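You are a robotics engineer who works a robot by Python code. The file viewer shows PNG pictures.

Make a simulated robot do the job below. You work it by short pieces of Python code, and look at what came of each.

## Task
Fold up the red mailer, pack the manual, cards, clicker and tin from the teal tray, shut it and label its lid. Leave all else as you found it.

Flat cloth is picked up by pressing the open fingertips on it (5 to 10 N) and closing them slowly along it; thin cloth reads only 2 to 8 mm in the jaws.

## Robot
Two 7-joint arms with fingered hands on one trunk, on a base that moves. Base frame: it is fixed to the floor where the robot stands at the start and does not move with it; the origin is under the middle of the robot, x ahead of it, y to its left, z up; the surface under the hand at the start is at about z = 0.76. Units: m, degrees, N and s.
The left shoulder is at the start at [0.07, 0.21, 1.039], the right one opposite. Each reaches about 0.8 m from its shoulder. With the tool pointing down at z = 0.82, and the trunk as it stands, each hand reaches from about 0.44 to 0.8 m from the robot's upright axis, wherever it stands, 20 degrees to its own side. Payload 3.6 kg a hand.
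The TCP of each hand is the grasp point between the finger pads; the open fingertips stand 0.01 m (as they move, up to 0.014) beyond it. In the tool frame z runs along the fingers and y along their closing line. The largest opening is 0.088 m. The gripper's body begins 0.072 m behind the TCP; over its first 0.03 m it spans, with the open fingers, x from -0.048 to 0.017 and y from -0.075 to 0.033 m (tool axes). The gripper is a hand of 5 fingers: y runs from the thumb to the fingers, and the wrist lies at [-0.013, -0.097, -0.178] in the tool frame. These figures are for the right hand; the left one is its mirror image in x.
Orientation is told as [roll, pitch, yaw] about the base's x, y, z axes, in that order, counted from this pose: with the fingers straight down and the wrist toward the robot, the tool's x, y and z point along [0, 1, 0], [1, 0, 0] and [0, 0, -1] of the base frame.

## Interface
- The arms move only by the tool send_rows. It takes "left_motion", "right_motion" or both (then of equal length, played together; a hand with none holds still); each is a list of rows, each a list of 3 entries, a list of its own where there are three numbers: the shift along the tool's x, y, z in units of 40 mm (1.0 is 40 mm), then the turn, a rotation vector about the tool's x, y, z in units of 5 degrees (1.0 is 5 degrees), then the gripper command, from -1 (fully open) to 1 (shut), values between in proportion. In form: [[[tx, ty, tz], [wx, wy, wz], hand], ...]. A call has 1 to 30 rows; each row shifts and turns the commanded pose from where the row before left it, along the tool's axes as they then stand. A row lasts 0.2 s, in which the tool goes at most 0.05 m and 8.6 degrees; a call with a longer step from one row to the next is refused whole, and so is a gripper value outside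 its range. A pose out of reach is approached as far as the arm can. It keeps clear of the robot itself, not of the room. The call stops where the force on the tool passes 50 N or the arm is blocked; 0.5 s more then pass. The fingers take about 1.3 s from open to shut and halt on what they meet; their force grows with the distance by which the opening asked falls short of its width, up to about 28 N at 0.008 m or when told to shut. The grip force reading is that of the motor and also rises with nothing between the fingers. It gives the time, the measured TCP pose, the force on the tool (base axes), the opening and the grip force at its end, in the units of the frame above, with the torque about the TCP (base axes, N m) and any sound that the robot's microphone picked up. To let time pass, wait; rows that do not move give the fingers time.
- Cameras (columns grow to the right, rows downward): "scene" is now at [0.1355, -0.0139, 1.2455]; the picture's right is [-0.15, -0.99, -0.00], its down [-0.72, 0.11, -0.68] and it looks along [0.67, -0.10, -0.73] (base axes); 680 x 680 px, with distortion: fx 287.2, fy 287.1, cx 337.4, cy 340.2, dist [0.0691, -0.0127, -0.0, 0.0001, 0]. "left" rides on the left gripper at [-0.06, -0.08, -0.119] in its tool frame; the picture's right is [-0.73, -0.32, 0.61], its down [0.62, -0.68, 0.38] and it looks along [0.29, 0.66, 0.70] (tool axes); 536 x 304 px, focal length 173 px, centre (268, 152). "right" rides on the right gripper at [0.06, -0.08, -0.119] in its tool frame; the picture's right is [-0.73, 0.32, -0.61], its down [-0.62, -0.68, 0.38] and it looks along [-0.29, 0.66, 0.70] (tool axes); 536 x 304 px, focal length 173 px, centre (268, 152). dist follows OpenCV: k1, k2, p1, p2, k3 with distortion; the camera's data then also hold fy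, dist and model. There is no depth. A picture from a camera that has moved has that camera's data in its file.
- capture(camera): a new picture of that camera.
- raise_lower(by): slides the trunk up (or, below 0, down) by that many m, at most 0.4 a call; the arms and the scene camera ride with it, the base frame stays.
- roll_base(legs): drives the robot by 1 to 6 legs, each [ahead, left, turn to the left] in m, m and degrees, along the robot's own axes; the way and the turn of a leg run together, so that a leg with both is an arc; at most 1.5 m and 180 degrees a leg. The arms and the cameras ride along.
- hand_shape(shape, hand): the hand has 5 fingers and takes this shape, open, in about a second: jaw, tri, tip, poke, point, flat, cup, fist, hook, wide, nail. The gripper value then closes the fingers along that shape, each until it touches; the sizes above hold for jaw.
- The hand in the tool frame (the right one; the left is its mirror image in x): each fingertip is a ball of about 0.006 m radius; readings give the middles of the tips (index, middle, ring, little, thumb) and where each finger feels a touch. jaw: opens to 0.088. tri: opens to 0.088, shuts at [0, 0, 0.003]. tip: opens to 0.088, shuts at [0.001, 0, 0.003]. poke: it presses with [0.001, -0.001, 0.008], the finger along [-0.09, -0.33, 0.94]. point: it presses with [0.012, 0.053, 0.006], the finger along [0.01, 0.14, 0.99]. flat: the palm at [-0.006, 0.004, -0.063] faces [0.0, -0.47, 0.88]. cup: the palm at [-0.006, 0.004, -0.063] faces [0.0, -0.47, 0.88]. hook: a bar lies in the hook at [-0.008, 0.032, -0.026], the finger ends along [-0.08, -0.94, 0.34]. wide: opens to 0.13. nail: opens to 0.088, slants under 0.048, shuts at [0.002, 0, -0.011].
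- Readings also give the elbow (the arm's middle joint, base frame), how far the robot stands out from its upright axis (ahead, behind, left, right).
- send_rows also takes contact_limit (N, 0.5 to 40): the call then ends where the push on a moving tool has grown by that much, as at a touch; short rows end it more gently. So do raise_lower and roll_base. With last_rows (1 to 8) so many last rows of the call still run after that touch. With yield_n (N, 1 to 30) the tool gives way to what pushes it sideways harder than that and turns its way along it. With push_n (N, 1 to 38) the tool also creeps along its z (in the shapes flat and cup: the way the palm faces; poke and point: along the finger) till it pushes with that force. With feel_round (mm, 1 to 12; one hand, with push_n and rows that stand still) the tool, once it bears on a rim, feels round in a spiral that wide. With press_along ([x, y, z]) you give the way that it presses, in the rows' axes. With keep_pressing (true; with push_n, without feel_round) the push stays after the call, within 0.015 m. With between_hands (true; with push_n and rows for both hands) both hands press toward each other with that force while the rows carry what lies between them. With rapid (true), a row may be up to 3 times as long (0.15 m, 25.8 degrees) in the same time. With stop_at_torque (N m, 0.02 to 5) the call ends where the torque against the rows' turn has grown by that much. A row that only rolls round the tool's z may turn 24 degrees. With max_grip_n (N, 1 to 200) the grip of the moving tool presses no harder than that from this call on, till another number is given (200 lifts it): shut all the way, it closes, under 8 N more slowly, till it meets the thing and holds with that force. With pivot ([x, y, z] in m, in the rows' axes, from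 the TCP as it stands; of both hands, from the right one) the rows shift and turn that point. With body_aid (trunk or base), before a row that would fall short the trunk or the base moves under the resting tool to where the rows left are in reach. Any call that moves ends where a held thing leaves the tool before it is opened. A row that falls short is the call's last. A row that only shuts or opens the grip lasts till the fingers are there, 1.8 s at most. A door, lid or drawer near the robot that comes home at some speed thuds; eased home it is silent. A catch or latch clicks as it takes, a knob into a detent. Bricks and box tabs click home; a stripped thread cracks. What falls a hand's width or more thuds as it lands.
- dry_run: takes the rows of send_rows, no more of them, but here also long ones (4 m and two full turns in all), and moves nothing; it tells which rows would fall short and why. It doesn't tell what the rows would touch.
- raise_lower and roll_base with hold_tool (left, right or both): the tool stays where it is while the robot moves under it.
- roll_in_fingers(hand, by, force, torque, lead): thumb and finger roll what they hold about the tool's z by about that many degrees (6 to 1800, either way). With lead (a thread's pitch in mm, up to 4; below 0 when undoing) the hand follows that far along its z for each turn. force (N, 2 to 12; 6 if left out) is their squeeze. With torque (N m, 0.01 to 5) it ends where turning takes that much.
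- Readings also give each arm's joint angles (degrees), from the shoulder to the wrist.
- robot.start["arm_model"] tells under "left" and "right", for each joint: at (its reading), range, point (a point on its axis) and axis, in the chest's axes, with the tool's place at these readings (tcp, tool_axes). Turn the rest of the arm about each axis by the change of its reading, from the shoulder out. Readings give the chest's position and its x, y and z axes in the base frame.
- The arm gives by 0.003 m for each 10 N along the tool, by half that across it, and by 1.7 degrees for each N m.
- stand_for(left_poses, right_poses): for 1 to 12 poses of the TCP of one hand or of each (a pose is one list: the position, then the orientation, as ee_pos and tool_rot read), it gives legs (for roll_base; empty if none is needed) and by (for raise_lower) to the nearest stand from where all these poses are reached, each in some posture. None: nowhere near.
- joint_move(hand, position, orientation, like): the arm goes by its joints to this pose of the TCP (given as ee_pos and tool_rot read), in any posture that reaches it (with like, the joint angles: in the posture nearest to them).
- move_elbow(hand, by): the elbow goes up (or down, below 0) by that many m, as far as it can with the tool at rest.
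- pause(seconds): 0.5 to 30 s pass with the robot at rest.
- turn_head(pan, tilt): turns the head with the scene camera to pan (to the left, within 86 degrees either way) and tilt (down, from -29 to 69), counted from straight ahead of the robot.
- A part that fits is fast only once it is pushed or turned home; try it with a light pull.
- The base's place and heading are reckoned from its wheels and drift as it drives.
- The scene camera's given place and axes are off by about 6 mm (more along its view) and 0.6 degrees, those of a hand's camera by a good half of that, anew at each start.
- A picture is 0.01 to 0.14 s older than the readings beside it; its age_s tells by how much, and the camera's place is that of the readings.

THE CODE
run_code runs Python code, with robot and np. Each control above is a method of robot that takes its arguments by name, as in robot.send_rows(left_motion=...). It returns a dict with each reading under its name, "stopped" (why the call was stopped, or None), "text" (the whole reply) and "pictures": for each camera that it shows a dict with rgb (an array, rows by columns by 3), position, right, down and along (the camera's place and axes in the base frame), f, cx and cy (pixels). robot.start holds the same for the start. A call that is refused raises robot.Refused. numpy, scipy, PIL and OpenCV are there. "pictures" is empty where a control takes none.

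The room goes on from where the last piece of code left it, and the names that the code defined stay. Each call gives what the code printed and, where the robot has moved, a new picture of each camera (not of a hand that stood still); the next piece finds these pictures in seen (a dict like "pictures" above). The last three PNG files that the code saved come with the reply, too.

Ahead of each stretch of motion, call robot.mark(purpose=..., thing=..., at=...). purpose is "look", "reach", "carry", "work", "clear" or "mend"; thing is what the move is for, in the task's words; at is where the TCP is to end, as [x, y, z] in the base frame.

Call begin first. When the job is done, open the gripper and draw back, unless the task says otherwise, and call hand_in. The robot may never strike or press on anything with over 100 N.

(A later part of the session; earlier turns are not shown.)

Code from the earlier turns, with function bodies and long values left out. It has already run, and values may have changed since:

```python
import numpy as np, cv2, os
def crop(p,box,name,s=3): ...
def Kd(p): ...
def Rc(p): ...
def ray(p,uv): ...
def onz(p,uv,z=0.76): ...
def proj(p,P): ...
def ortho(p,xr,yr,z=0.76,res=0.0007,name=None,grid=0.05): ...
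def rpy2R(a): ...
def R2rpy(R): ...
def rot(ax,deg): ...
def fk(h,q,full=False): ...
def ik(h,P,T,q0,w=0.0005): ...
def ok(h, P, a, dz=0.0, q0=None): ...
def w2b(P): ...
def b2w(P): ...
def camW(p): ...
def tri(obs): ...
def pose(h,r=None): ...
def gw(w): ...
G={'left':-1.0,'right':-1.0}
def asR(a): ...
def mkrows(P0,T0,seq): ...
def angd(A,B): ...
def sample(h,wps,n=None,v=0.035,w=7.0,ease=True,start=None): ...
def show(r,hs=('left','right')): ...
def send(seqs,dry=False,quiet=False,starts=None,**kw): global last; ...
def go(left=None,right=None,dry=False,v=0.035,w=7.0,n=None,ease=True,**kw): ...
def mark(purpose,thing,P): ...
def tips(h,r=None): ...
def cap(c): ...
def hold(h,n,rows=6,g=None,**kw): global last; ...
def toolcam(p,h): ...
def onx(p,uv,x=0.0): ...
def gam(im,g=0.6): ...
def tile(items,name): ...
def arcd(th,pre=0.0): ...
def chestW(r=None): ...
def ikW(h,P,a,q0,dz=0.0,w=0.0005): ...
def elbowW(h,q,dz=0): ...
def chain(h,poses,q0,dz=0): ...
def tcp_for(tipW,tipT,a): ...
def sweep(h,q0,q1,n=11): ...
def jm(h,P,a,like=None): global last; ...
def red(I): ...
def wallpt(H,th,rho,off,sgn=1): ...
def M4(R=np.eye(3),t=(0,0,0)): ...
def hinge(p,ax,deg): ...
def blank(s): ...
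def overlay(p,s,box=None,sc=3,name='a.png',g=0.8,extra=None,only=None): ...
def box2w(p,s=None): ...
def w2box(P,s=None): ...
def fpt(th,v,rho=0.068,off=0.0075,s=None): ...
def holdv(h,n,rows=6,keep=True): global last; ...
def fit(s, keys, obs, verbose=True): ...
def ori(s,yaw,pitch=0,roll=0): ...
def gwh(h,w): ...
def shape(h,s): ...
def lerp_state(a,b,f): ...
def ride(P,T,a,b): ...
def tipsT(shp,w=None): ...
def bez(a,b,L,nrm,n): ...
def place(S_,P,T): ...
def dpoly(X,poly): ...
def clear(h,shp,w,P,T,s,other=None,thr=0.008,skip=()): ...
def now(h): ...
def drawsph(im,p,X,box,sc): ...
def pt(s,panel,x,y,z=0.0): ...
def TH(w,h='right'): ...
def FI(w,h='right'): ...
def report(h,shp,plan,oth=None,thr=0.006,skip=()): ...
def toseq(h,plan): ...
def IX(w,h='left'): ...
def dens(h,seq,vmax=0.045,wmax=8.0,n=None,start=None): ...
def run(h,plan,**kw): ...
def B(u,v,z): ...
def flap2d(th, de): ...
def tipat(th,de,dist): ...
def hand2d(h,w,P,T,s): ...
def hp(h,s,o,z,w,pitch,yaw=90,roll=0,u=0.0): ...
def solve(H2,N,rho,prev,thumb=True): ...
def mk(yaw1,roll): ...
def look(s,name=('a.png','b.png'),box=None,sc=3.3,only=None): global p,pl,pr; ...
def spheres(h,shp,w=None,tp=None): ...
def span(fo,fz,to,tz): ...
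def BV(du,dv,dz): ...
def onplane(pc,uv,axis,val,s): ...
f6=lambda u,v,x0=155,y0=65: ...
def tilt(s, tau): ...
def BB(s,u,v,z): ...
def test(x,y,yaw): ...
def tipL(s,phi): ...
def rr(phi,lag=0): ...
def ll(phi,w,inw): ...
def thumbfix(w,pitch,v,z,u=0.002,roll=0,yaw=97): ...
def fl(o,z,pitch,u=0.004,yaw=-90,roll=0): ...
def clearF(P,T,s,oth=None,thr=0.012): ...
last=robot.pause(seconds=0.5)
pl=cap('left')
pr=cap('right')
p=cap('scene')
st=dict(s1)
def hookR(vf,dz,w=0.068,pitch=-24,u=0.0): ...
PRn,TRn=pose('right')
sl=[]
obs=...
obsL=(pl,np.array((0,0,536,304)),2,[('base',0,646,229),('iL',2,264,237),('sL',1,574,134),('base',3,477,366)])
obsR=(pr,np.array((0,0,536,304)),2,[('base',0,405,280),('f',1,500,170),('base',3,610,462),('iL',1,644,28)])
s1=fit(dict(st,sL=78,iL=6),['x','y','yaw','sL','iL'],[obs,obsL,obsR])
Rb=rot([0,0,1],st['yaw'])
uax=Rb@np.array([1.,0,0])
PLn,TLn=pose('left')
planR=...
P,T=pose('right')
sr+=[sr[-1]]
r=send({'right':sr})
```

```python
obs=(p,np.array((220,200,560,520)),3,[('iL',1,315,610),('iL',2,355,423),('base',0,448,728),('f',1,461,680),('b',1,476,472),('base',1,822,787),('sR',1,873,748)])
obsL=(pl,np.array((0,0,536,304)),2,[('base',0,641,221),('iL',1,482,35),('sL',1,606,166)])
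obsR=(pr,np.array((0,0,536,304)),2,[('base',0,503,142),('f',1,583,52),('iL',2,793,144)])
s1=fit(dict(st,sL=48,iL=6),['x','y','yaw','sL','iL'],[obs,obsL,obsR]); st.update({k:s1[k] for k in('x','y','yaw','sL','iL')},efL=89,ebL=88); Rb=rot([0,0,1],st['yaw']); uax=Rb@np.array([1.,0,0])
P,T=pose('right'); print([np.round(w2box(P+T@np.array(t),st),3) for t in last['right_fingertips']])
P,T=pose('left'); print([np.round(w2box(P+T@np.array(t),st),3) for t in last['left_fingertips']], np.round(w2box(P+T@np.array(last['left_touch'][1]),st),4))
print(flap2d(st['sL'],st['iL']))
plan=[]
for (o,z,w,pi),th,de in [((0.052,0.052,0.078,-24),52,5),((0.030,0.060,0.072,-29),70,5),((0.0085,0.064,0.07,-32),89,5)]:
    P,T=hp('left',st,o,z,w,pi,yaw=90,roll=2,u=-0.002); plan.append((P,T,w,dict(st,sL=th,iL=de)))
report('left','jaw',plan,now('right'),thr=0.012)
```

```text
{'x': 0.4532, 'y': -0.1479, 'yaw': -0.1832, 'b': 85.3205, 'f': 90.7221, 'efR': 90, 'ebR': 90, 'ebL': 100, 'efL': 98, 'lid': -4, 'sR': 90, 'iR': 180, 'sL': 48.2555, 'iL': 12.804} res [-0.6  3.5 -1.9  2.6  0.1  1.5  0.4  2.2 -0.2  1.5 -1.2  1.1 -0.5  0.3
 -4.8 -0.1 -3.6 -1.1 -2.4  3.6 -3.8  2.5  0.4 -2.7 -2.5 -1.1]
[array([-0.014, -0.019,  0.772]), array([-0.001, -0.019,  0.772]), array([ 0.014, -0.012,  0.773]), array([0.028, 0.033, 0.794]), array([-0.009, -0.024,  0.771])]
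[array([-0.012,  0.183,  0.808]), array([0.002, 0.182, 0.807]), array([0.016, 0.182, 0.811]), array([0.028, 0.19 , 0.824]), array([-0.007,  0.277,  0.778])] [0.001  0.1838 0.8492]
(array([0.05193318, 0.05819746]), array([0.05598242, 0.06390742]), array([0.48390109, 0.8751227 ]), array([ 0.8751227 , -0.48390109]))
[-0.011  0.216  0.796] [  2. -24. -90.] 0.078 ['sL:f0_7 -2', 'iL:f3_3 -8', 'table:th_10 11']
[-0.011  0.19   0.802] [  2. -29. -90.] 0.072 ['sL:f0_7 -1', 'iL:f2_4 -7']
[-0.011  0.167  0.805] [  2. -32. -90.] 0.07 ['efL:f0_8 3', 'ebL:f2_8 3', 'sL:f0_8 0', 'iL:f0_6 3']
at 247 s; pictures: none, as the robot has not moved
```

```python
seq=dens('left',toseq('left',plan),vmax=0.014,wmax=5)
r=send({'left':seq},dry=True)
if 'every row is in reach' in r['text']:
    mark('work','red mailer left side flap',plan[-1][0])
    r=send({'left':seq}); show(r,('right',))
    P,T=pose('left'); print([np.round(w2box(P+T@np.array(t),st),4) for t in last['left_touch'] if t is not None and len(np.atleast_1d(t))==3])
    look(dict(st,sL=90,iL=8),box=(260,200,600,520),sc=3)
```

```text
every row is in reach
left fingertips at the last pose, as now bent (base frame): [[0.472, -0.229, 0.828], [0.486, -0.228, 0.828], [0.5, -0.225, 0.831], [0.511, -0.212, 0.843], [0.466, -0.144, 0.776]]
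L pos [0.4405 0.0197 0.8053] rpy [  2.1 -32.  -90.3] F [ 0.3  1.3 -0.9] M [0.01 0.01 0.02] w 0.0697 gf 0.1 q [ 62  42 -99  91 -19  30  70]
   > left_touch: [-, [0.0091, 0.0515, -0.005], -, -, -]
   > right_still pressing with: 14
   > left joints allow a turn about the tool's z of: [250.0, -180.0]
R pos [ 0.4452 -0.1607  0.7728] rpy [-3.  -4.6 86.7] F [2.6 1.1 9.9] M [-0.01  0.01 -0.01] w 0.0 gf 26.5 q [  74   53 -110   97  -60   30  108]
   > left_touch: [-, [0.0091, 0.0515, -0.005], -, -, -]
   > right_still pressing with: 14
   > left joints allow a turn about the tool's z of: [250.0, -180.0]
[array([-0.0044,  0.1267,  0.8371])]
at 249 s; pictures: scene, right, left, a.png, b.png
```

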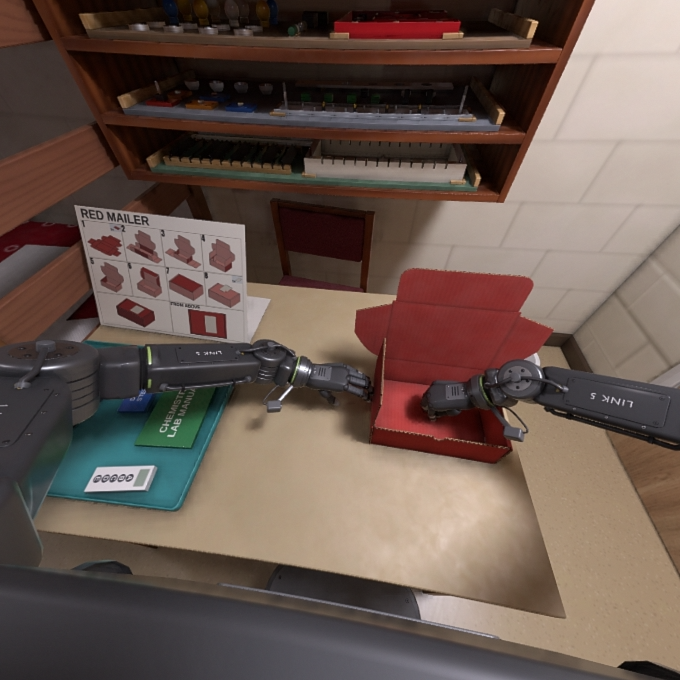

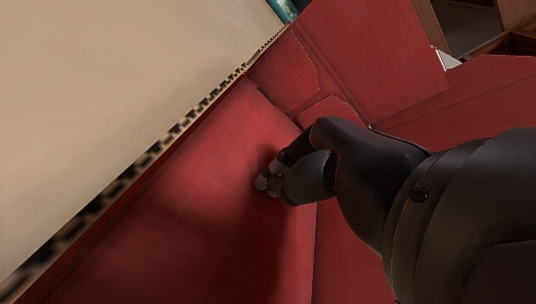

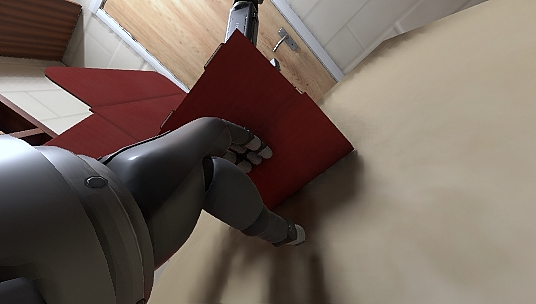

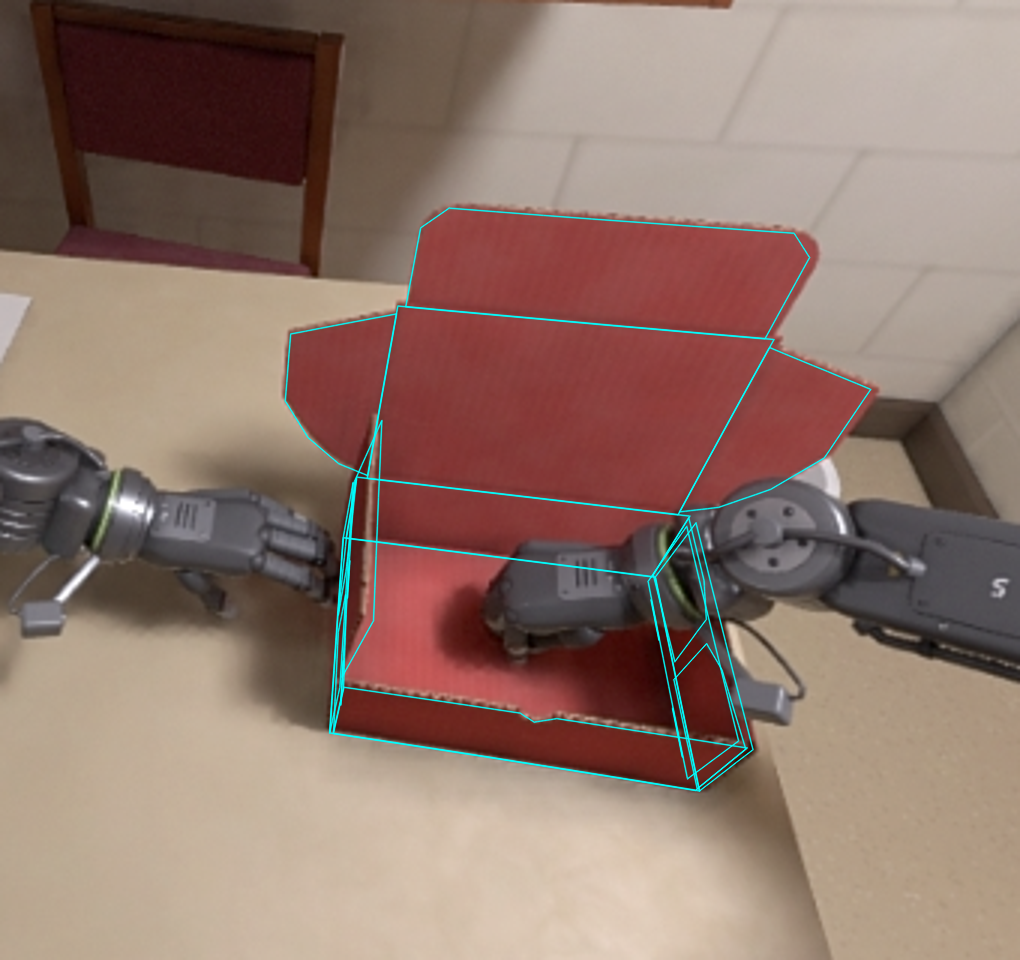

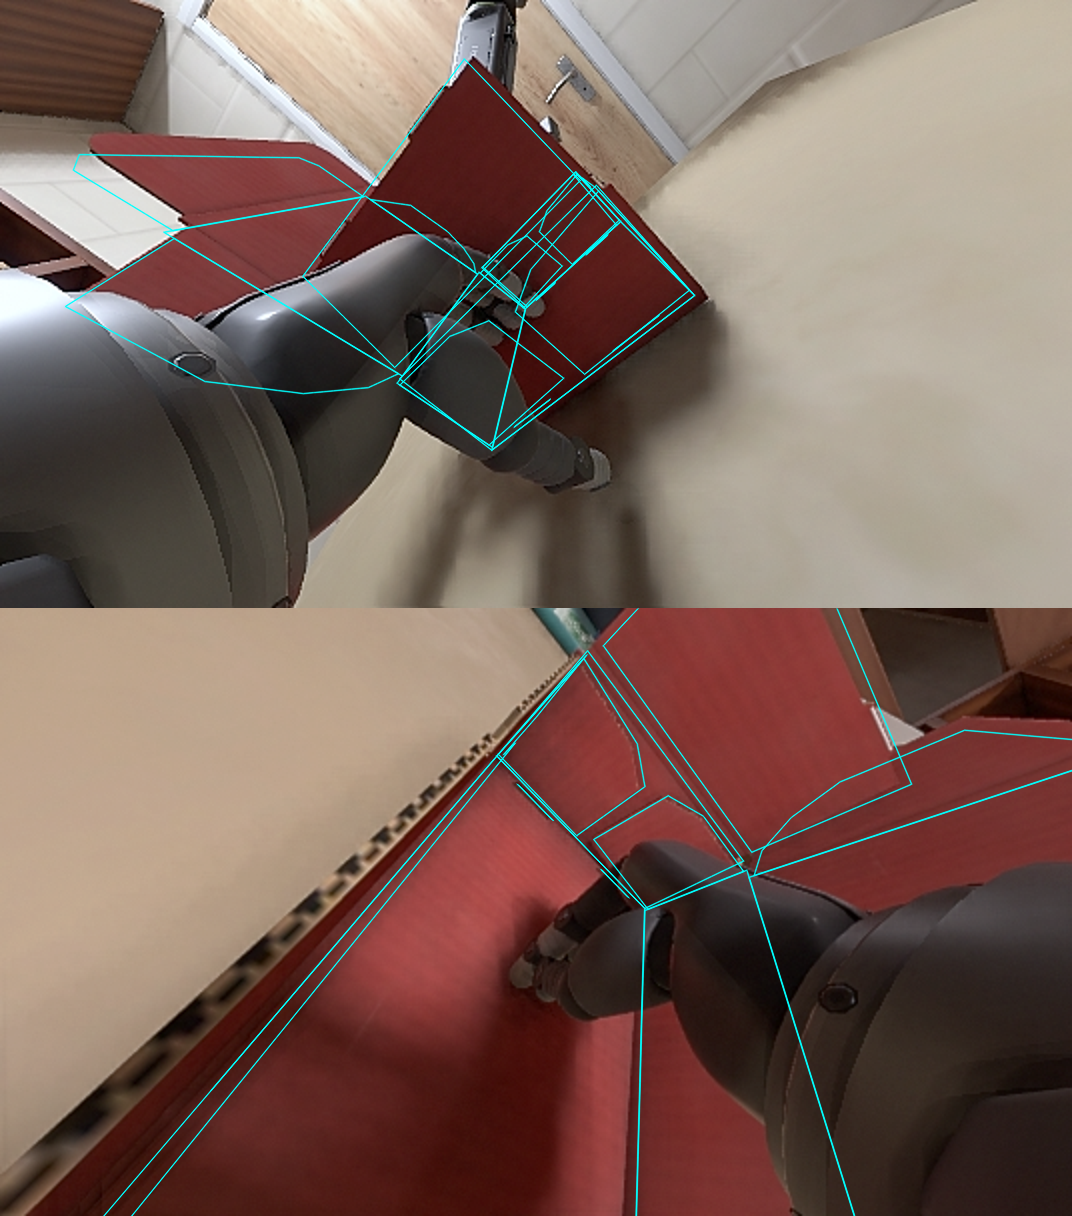

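```python
st.update(sL=90,efL=90,ebL=90)
plan=[]
for (o,z,w,pi),de in [((0.009,0.086,0.07,-38),5),((0.006,0.108,0.069,-44),8),((-0.003,0.124,0.068,-48),14),((-0.016,0.127,0.066,-50),28),(span(-0.029,0.122,0.018,0.064),45),(span(-0.040,0.112,0.0095,0.062),62),(span(-0.047,0.101,0.008,0.060),78)]:
    P,T=hp('left',st,o,z,w,pi,yaw=90,roll=2,u=-0.004); plan.append((P,T,w,dict(st,iL=de)))
plan2=[]
for (o,z,w,pi),de in [(span(-0.049,0.089,0.0085,0.057),90),(span(-0.051,0.073,0.0085,0.051),110),(span(-0.046,0.056,0.0085,0.042),130),(span(-0.035,0.043,0.0085,0.035),150),(span(-0.023,0.034,0.0085,0.030),168),(span(-0.014,0.028,0.0085,0.027),180)]:
    P,T=hp('left',st,o,z,w,pi,yaw=90,roll=2,u=-0.004); plan2.append((P,T,w,dict(st,iL=de)))
report('left','jaw',plan+plan2,now('right'),thr=0.006)
seq=dens('left',toseq('left',plan),vmax=0.014,wmax=6)
r=send({'left':seq+dens('left',toseq('left',plan2),start=seq[-1][:2])},dry=True)
if 'every row is in reach' in r['text']:
    mark('work','red mailer left inner wall',plan2[-1][0])
    r=send({'left':seq},max_grip_n=14)
    look(dict(st,iL=78),box=(260,200,600,520),sc=3)
```

```text
[-0.013  0.165  0.823] [  2. -38. -90.] 0.07 ['sL:f0_8 4', 'iL:f0_8 2']
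[-0.013  0.159  0.842] [  2. -44. -90.] 0.069 ['iL:f0_8 2']
[-0.013  0.147  0.856] [  2. -48. -90.] 0.068 ['iL:f0_8 -0']
[-0.013  0.133  0.859] [  2. -50. -90.] 0.066 ['iL:f0_8 -1']
[-0.013  0.118  0.855] [  2. -51. -90.] 0.063 ['iL:f0_8 0']
[-0.013  0.109  0.849] [  2. -45. -90.] 0.058 ['efL:th_10 5', 'sL:th_10 2', 'iL:f0_8 -0']
[-0.013  0.104  0.843] [  2. -37. -90.] 0.057 ['efL:th_10 3', 'sL:th_10 1', 'iL:f0_8 0']
[-0.013  0.103  0.836] [  2. -29. -90.] 0.054 ['efL:th_10 4', 'sL:th_10 1', 'iL:f0_8 -2']
[-0.013  0.102  0.825] [  2. -20. -90.] 0.051 ['efL:th_10 4', 'sL:th_10 1', 'iL:f0_8 -1']
[-0.013  0.104  0.813] [  2. -14. -90.] 0.044 ['efL:th_10 4', 'sL:th_10 1', 'iL:f0_8 -1']
[-0.013  0.11   0.803] [  2. -10. -90.] 0.032 ['efL:th_10 4', 'sL:th_10 1', 'iL:f0_8 -1']
[-0.013  0.116  0.796] [  2.  -7. -90.] 0.02 ['efL:th_10 4', 'sL:th_10 1', 'iL:f0_8 -1']
[-0.013  0.12   0.791] [  2.  -3. -90.] 0.011 ['efL:th_10 4', 'ebL:f2_8 4', 'sL:th_10 1', 'iL:f2_8 -0']
every row is in reach
left fingertips at the last pose, as now bent (base frame): [[0.478, -0.273, 0.788], [0.492, -0.275, 0.789], [0.506, -0.27, 0.792], [0.518, -0.269, 0.805], [0.472, -0.191, 0.785]]
L pos [ 0.441  -0.0415  0.8414] rpy [  1.6 -37.  -89.8] F [-1.4  0.9  2. ] M [-0.08 -0.03  0.  ] w 0.0579 gf 0.1 q [ 63  36 -98  92 -16  25  72]
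   > left_touch: [-, [0.0061, 0.034, 0.0094], -, -, -]
   > right_still pressing with: 14
   > left joints allow a turn about the tool's z of: [250.0, -170.0]
at 252 s; pictures: scene, left, a.png, b.png
```

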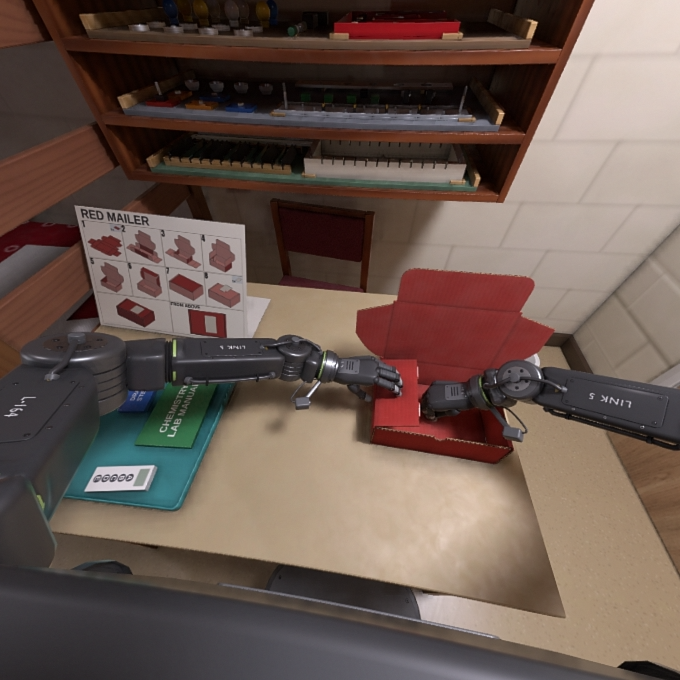

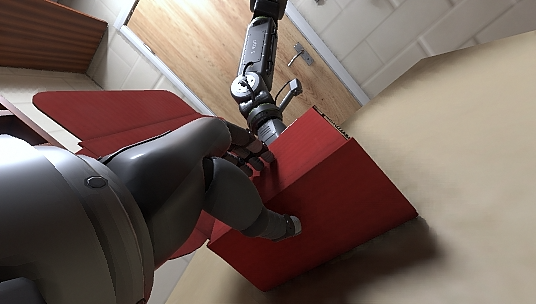

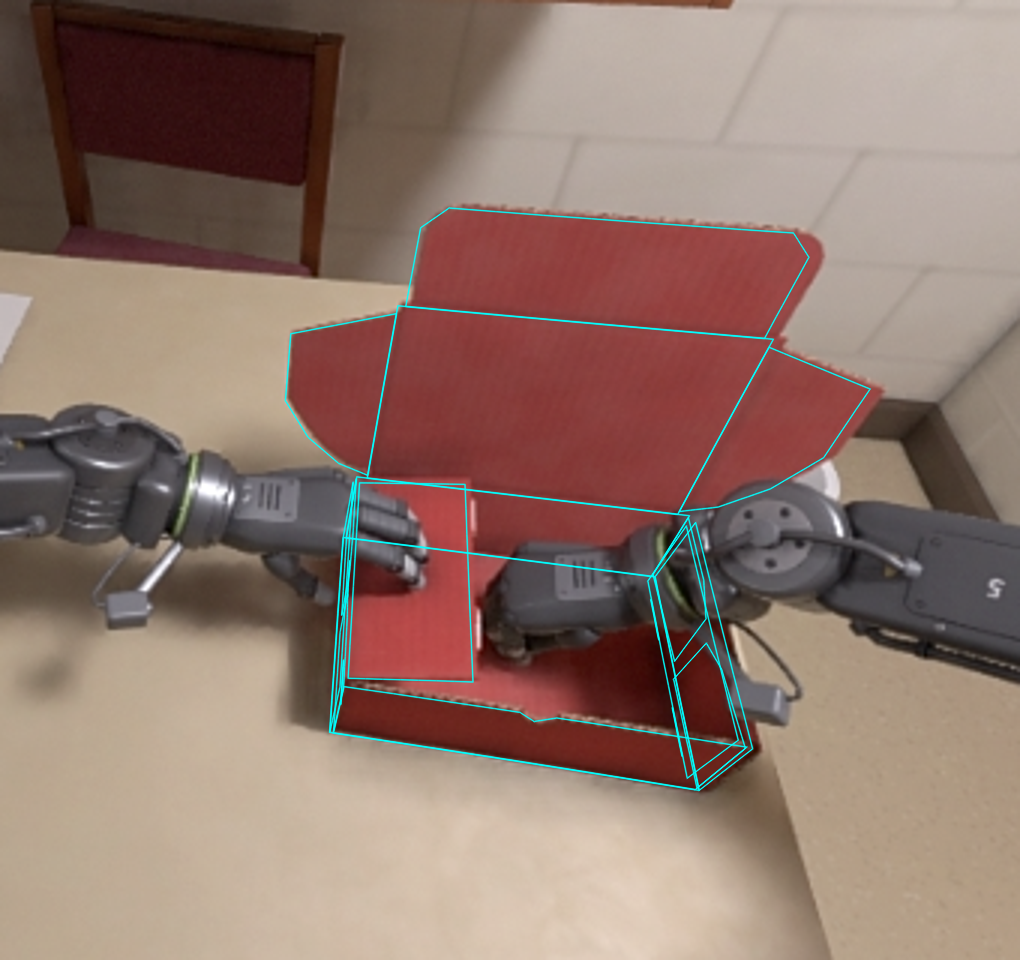

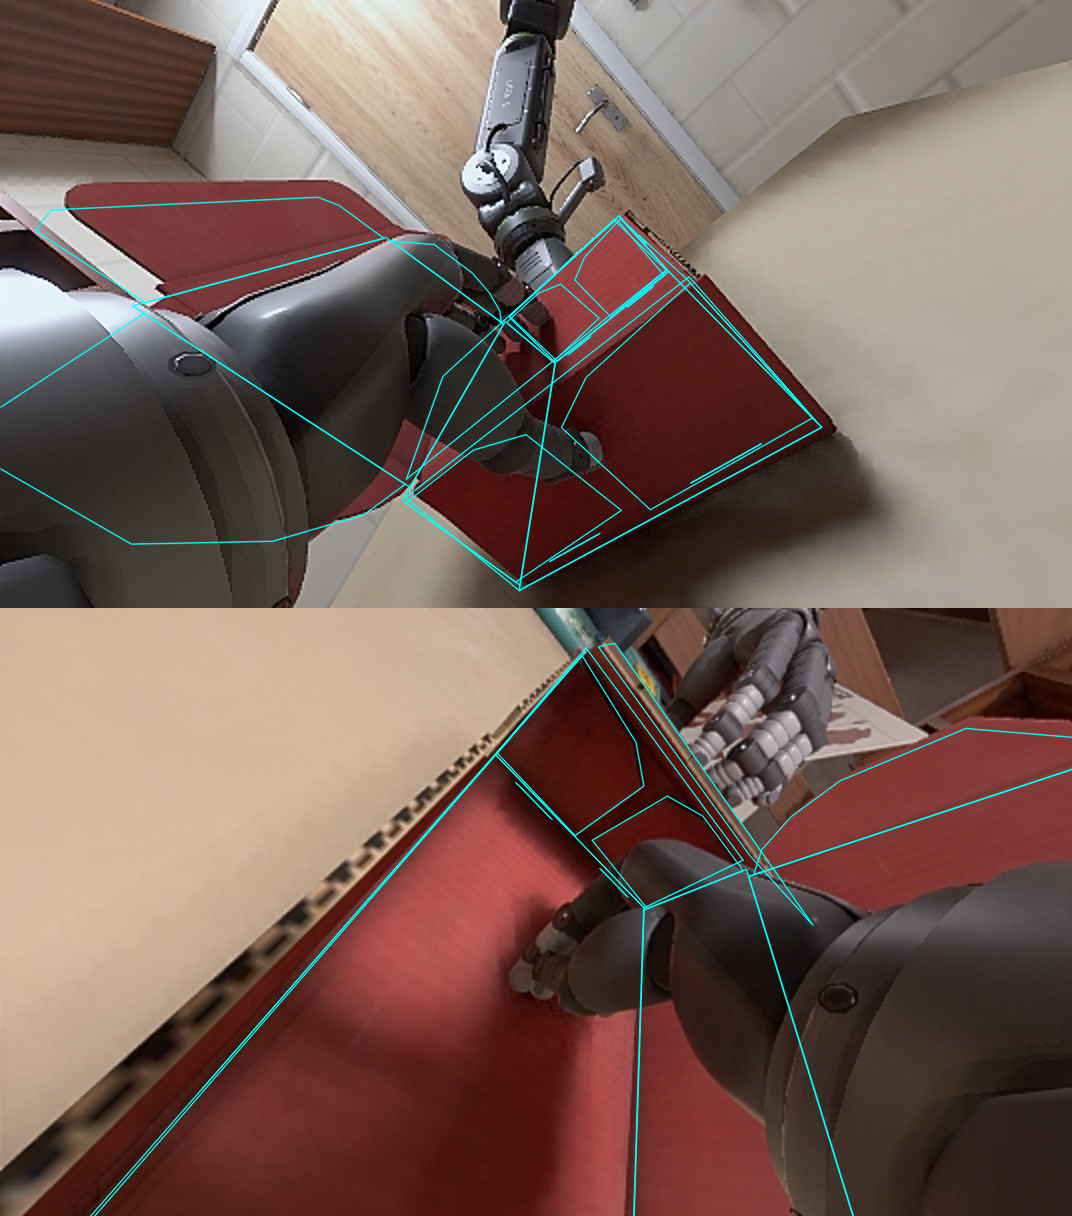

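```python
seq=dens('left',toseq('left',plan2),vmax=0.008,wmax=4); seq+=[(seq[-1][0],seq[-1][1],1.0)]*2
r=send({'left':seq},contact_limit=12)
if not r['stopped']:
    P,T=pose('left'); print([np.round(w2box(P+T@np.array(t),st),4) for t in last['left_touch'] if t is not None and len(np.atleast_1d(t))==3])
    dn=[float(x) for x in T.T@np.array([0,0,-1.])]
    mark('work','red mailer left inner wall',[P[0],P[1],0.774])
    r=send({'left':[(P-[0,0,dz],T,1.0) for dz in (0.003,0.006,0.009,0.011,0.011,0.011,0.011,0.011,0.011)]},push_n=28,press_along=dn,keep_pressing=True)
look(dict(st,iL=180),box=(260,200,600,520),sc=3)
```

```text
STOPPED: stopped in row 10 (left hand): the held thing left the tool; the commanded pose is now the measured one
L pos [ 0.4411 -0.0361  0.7965] rpy [  2.   -6.8 -90.6] F [-0.9 -0.8  0.9] M [ 0.    0.   -0.04] w 0.0249 gf 12.2 q [  93   16 -135   94  -18    9   96]
   > left_touch: [[-0.0059, 0.0136, 0.0029], [0.009, 0.0148, 0.0033], -, -, [-0.0012, -0.0083, 0.0014]]
   > right_still pressing with: 14
   > left joints allow a turn about the tool's z of: [190.0, -170.0]
   > stopped in row 10 (left hand): the held thing left the tool; the commanded pose is now the measured one
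at 255 s; pictures: scene, left, a.png, b.png
```

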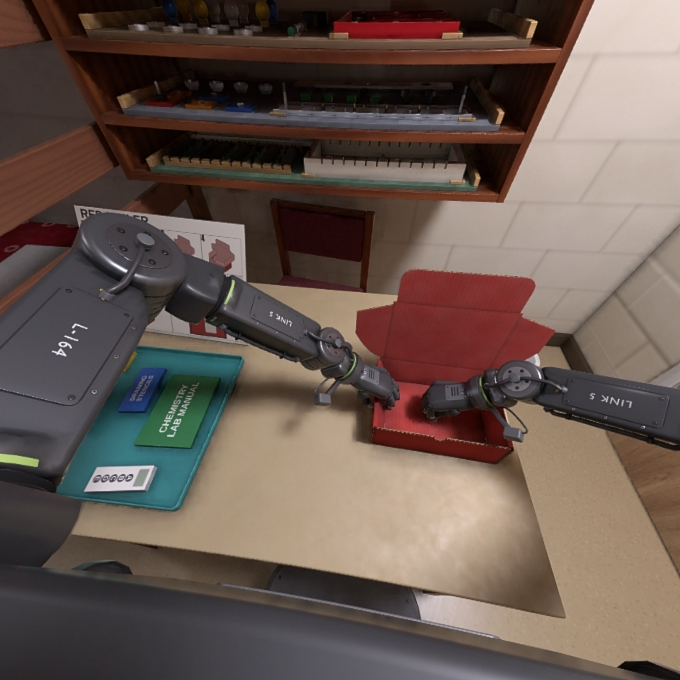

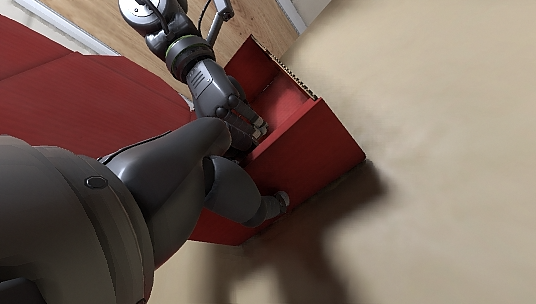

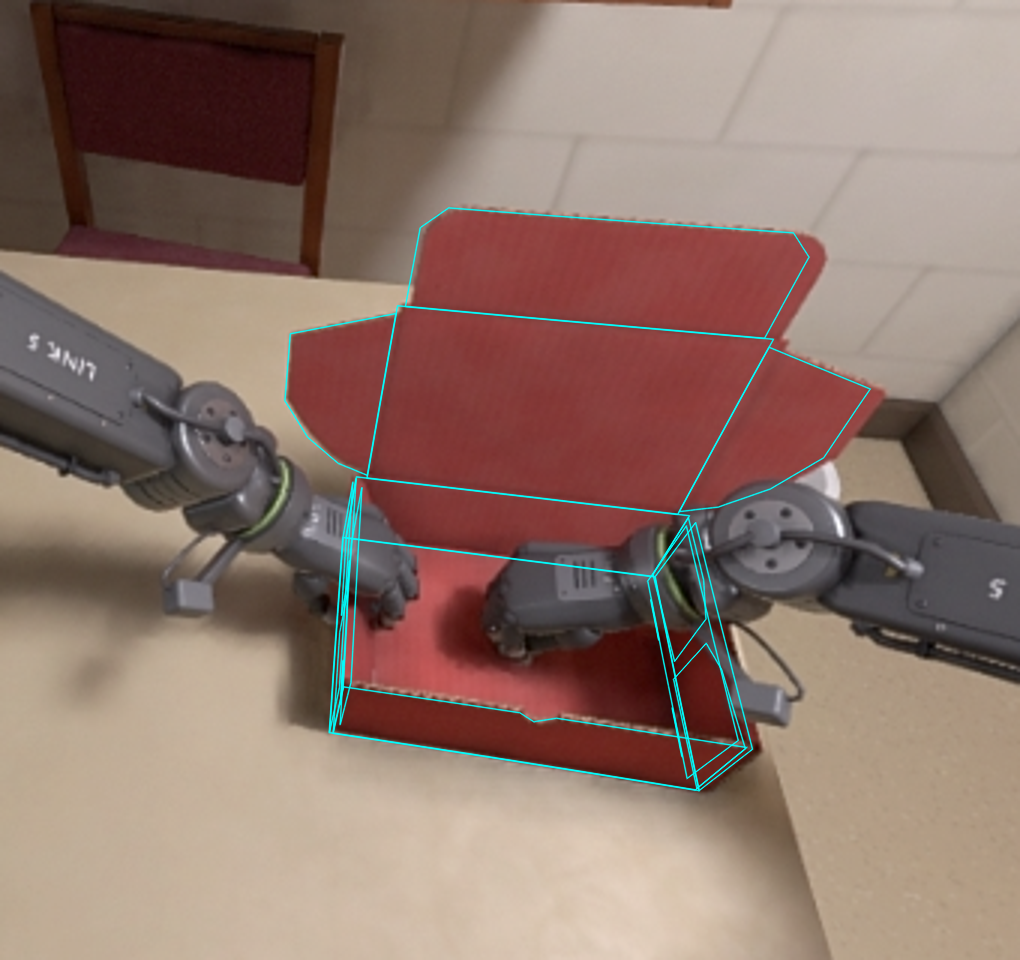

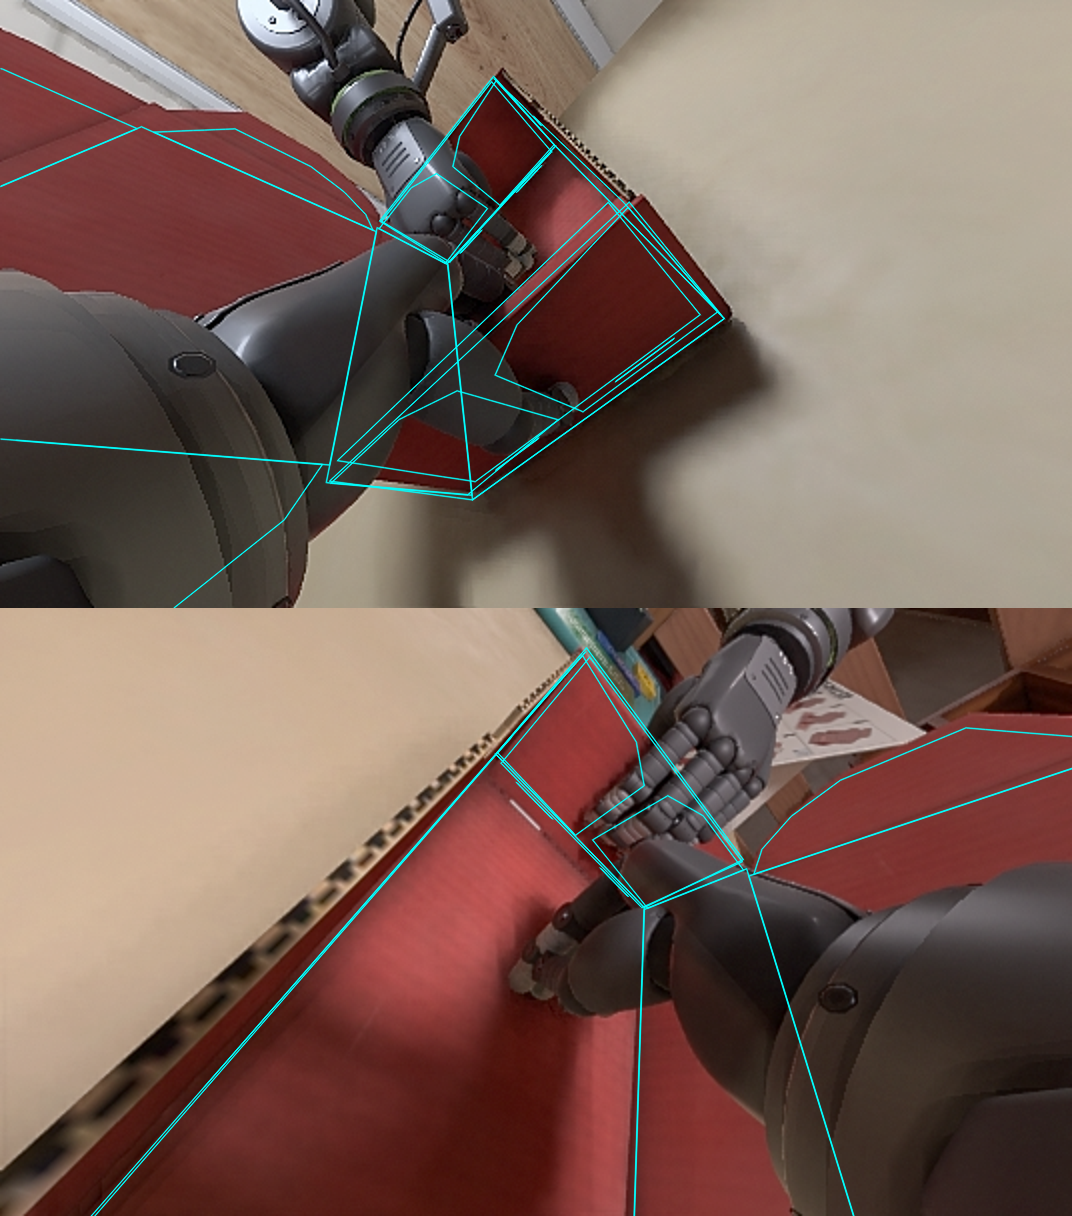

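```python
P,T=pose('left'); print([np.round(w2box(P+T@np.array(t),st),4) for t in last['left_touch'] if t is not None and len(np.atleast_1d(t))==3])
u0=w2box(P,st)[0]; T1=ori(st,-90,-2,2)
seq=[(B(u0,0.1135,0.793),ori(st,-90,-5,2),1.0),(B(u0,0.1155,0.790),ori(st,-90,-3,2),1.0),(B(u0,0.1168,0.788),T1,1.0),(B(u0,0.1168,0.787),T1,1.0),(B(u0,0.1168,0.787),T1,1.0),(B(u0,0.1168,0.787),T1,1.0)]
mark('work','red mailer left inner wall',B(u0,0.1168,0.774))
r=send({'left':seq},max_grip_n=16)
P,T=pose('left'); tc_=[np.round(w2box(P+T@np.array(t),st),4) for t in last['left_touch'] if t is not None and len(np.atleast_1d(t))==3]; print(tc_)
if not r['stopped'] and last['left_width']<0.0155:
    dn=[float(x) for x in T.T@np.array([0,0,-1.])]
    r=send({'left':[(P-[0,0,dz],T,1.0) for dz in (0.003,0.006,0.008,0.008,0.008,0.008,0.008,0.008,0.008)]},push_n=28,press_along=dn,keep_pressing=True)
look(dict(st,iL=180),box=(260,200,600,520),sc=3)
```

```text
[array([-0.0184,  0.098 ,  0.795 ]), array([-0.0035,  0.0967,  0.7953]), array([-0.0136,  0.1199,  0.7941])]
L pos [ 0.4422 -0.0349  0.7947] rpy [  2.3  -2.7 -90.5] F [-0. -8. 16.] M [-0.27 -0.03 -0.09] w 0.0214 gf 15.8 q [  96   12 -139   94  -16    8   99]
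   > left_mean force: [1.12, -7.55, 16.44]
   > left_touch: [[-0.0046, 0.0156, 0.0046], [0.0087, 0.0156, 0.0048], [0.0225, 0.0136, 0.0005], [0.036, 0.012, -0.01], [-0.0007, -0.007, 0.0007]]
   > right_mean force: [1.55, 4.75, 13.61]
   > right_still pressing with: 14
   > left joints allow a turn about the tool's z of: [110.0, -180.0]
[array([-0.0158,  0.0972,  0.7907]), array([-0.0025,  0.0971,  0.791 ]), array([0.0111, 0.0993, 0.7957]), array([0.0242, 0.1013, 0.8067]), array([-0.012 ,  0.1199,  0.7936])]
at 256 s; pictures: scene, left, a.png, b.png
```

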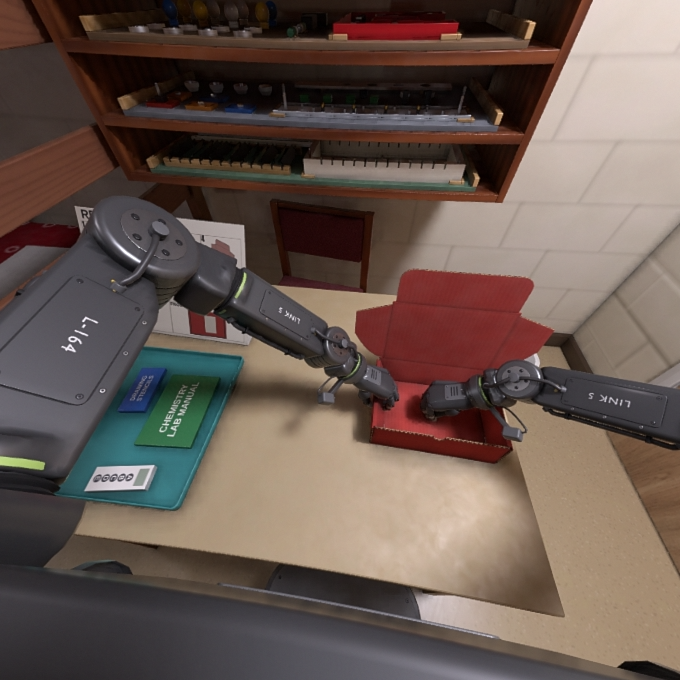

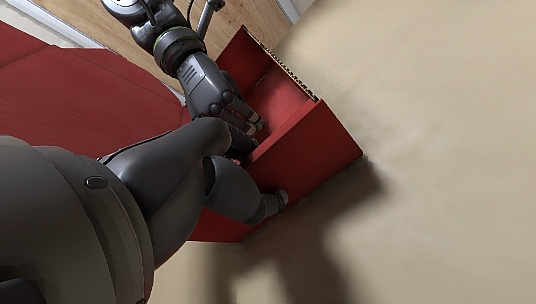

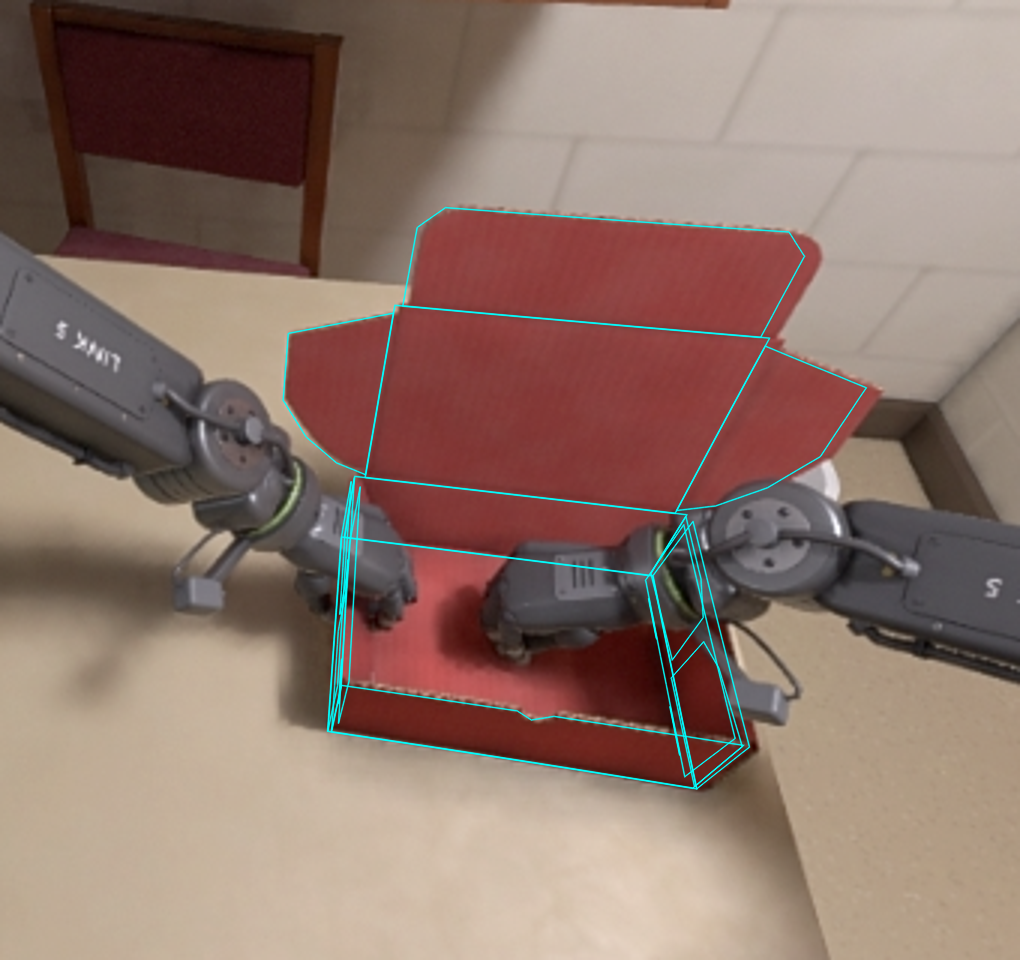

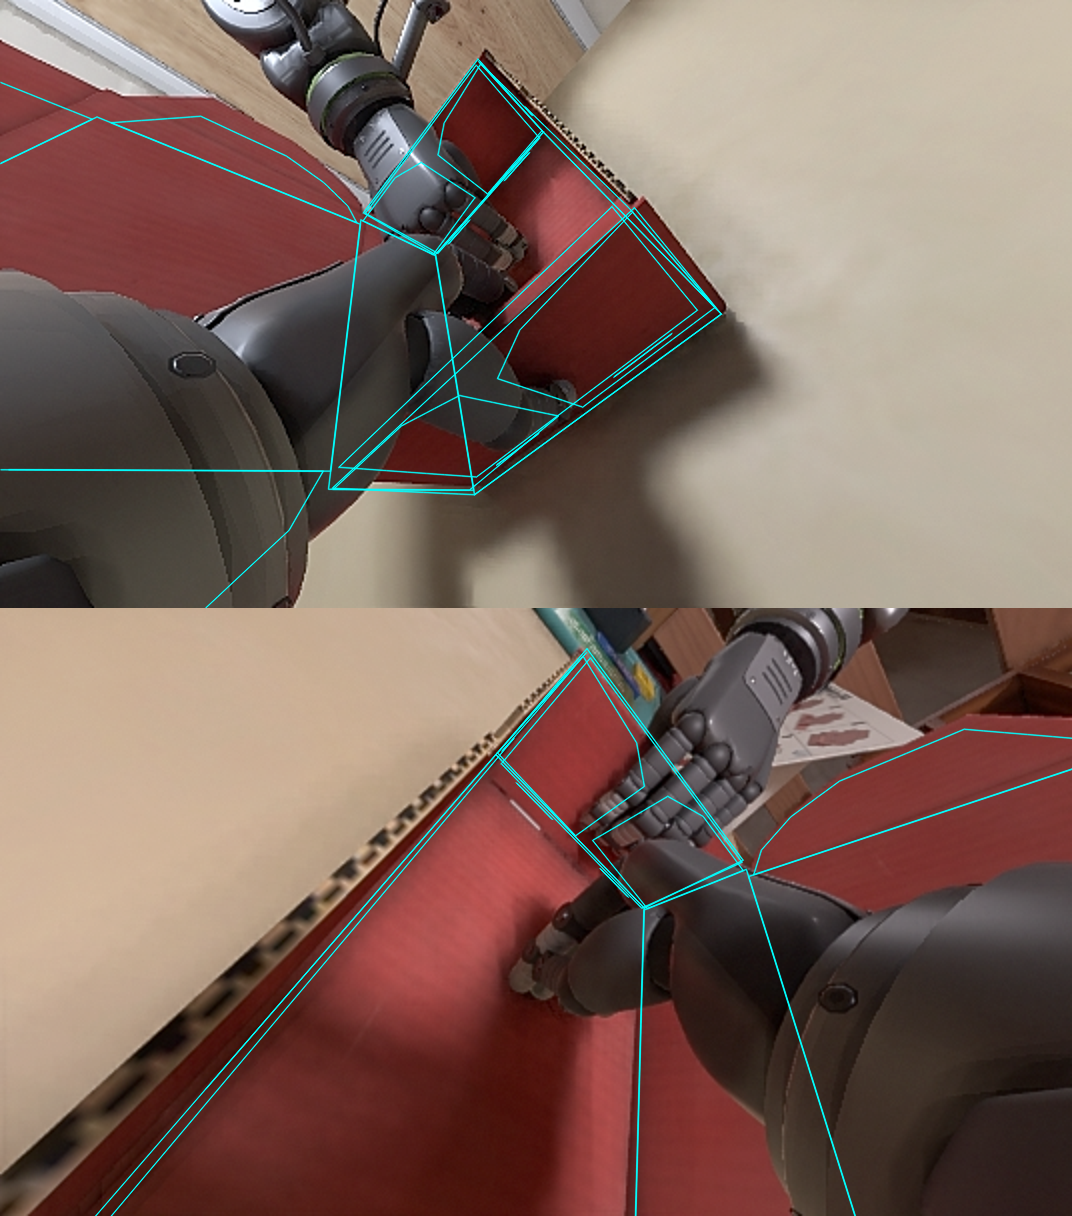

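```python
import inspect
print(st)
look(st)
```

```text
{'x': 0.4532, 'y': -0.1479, 'yaw': -0.1832, 'b': 85.3205, 'f': 90.7221, 'efR': 90, 'ebR': 90, 'ebL': 90, 'efL': 90, 'lid': -4, 'sR': 90, 'iR': 180, 'sL': 90, 'iL': 12.804}
at 256 s; pictures: a.png, b.png
```

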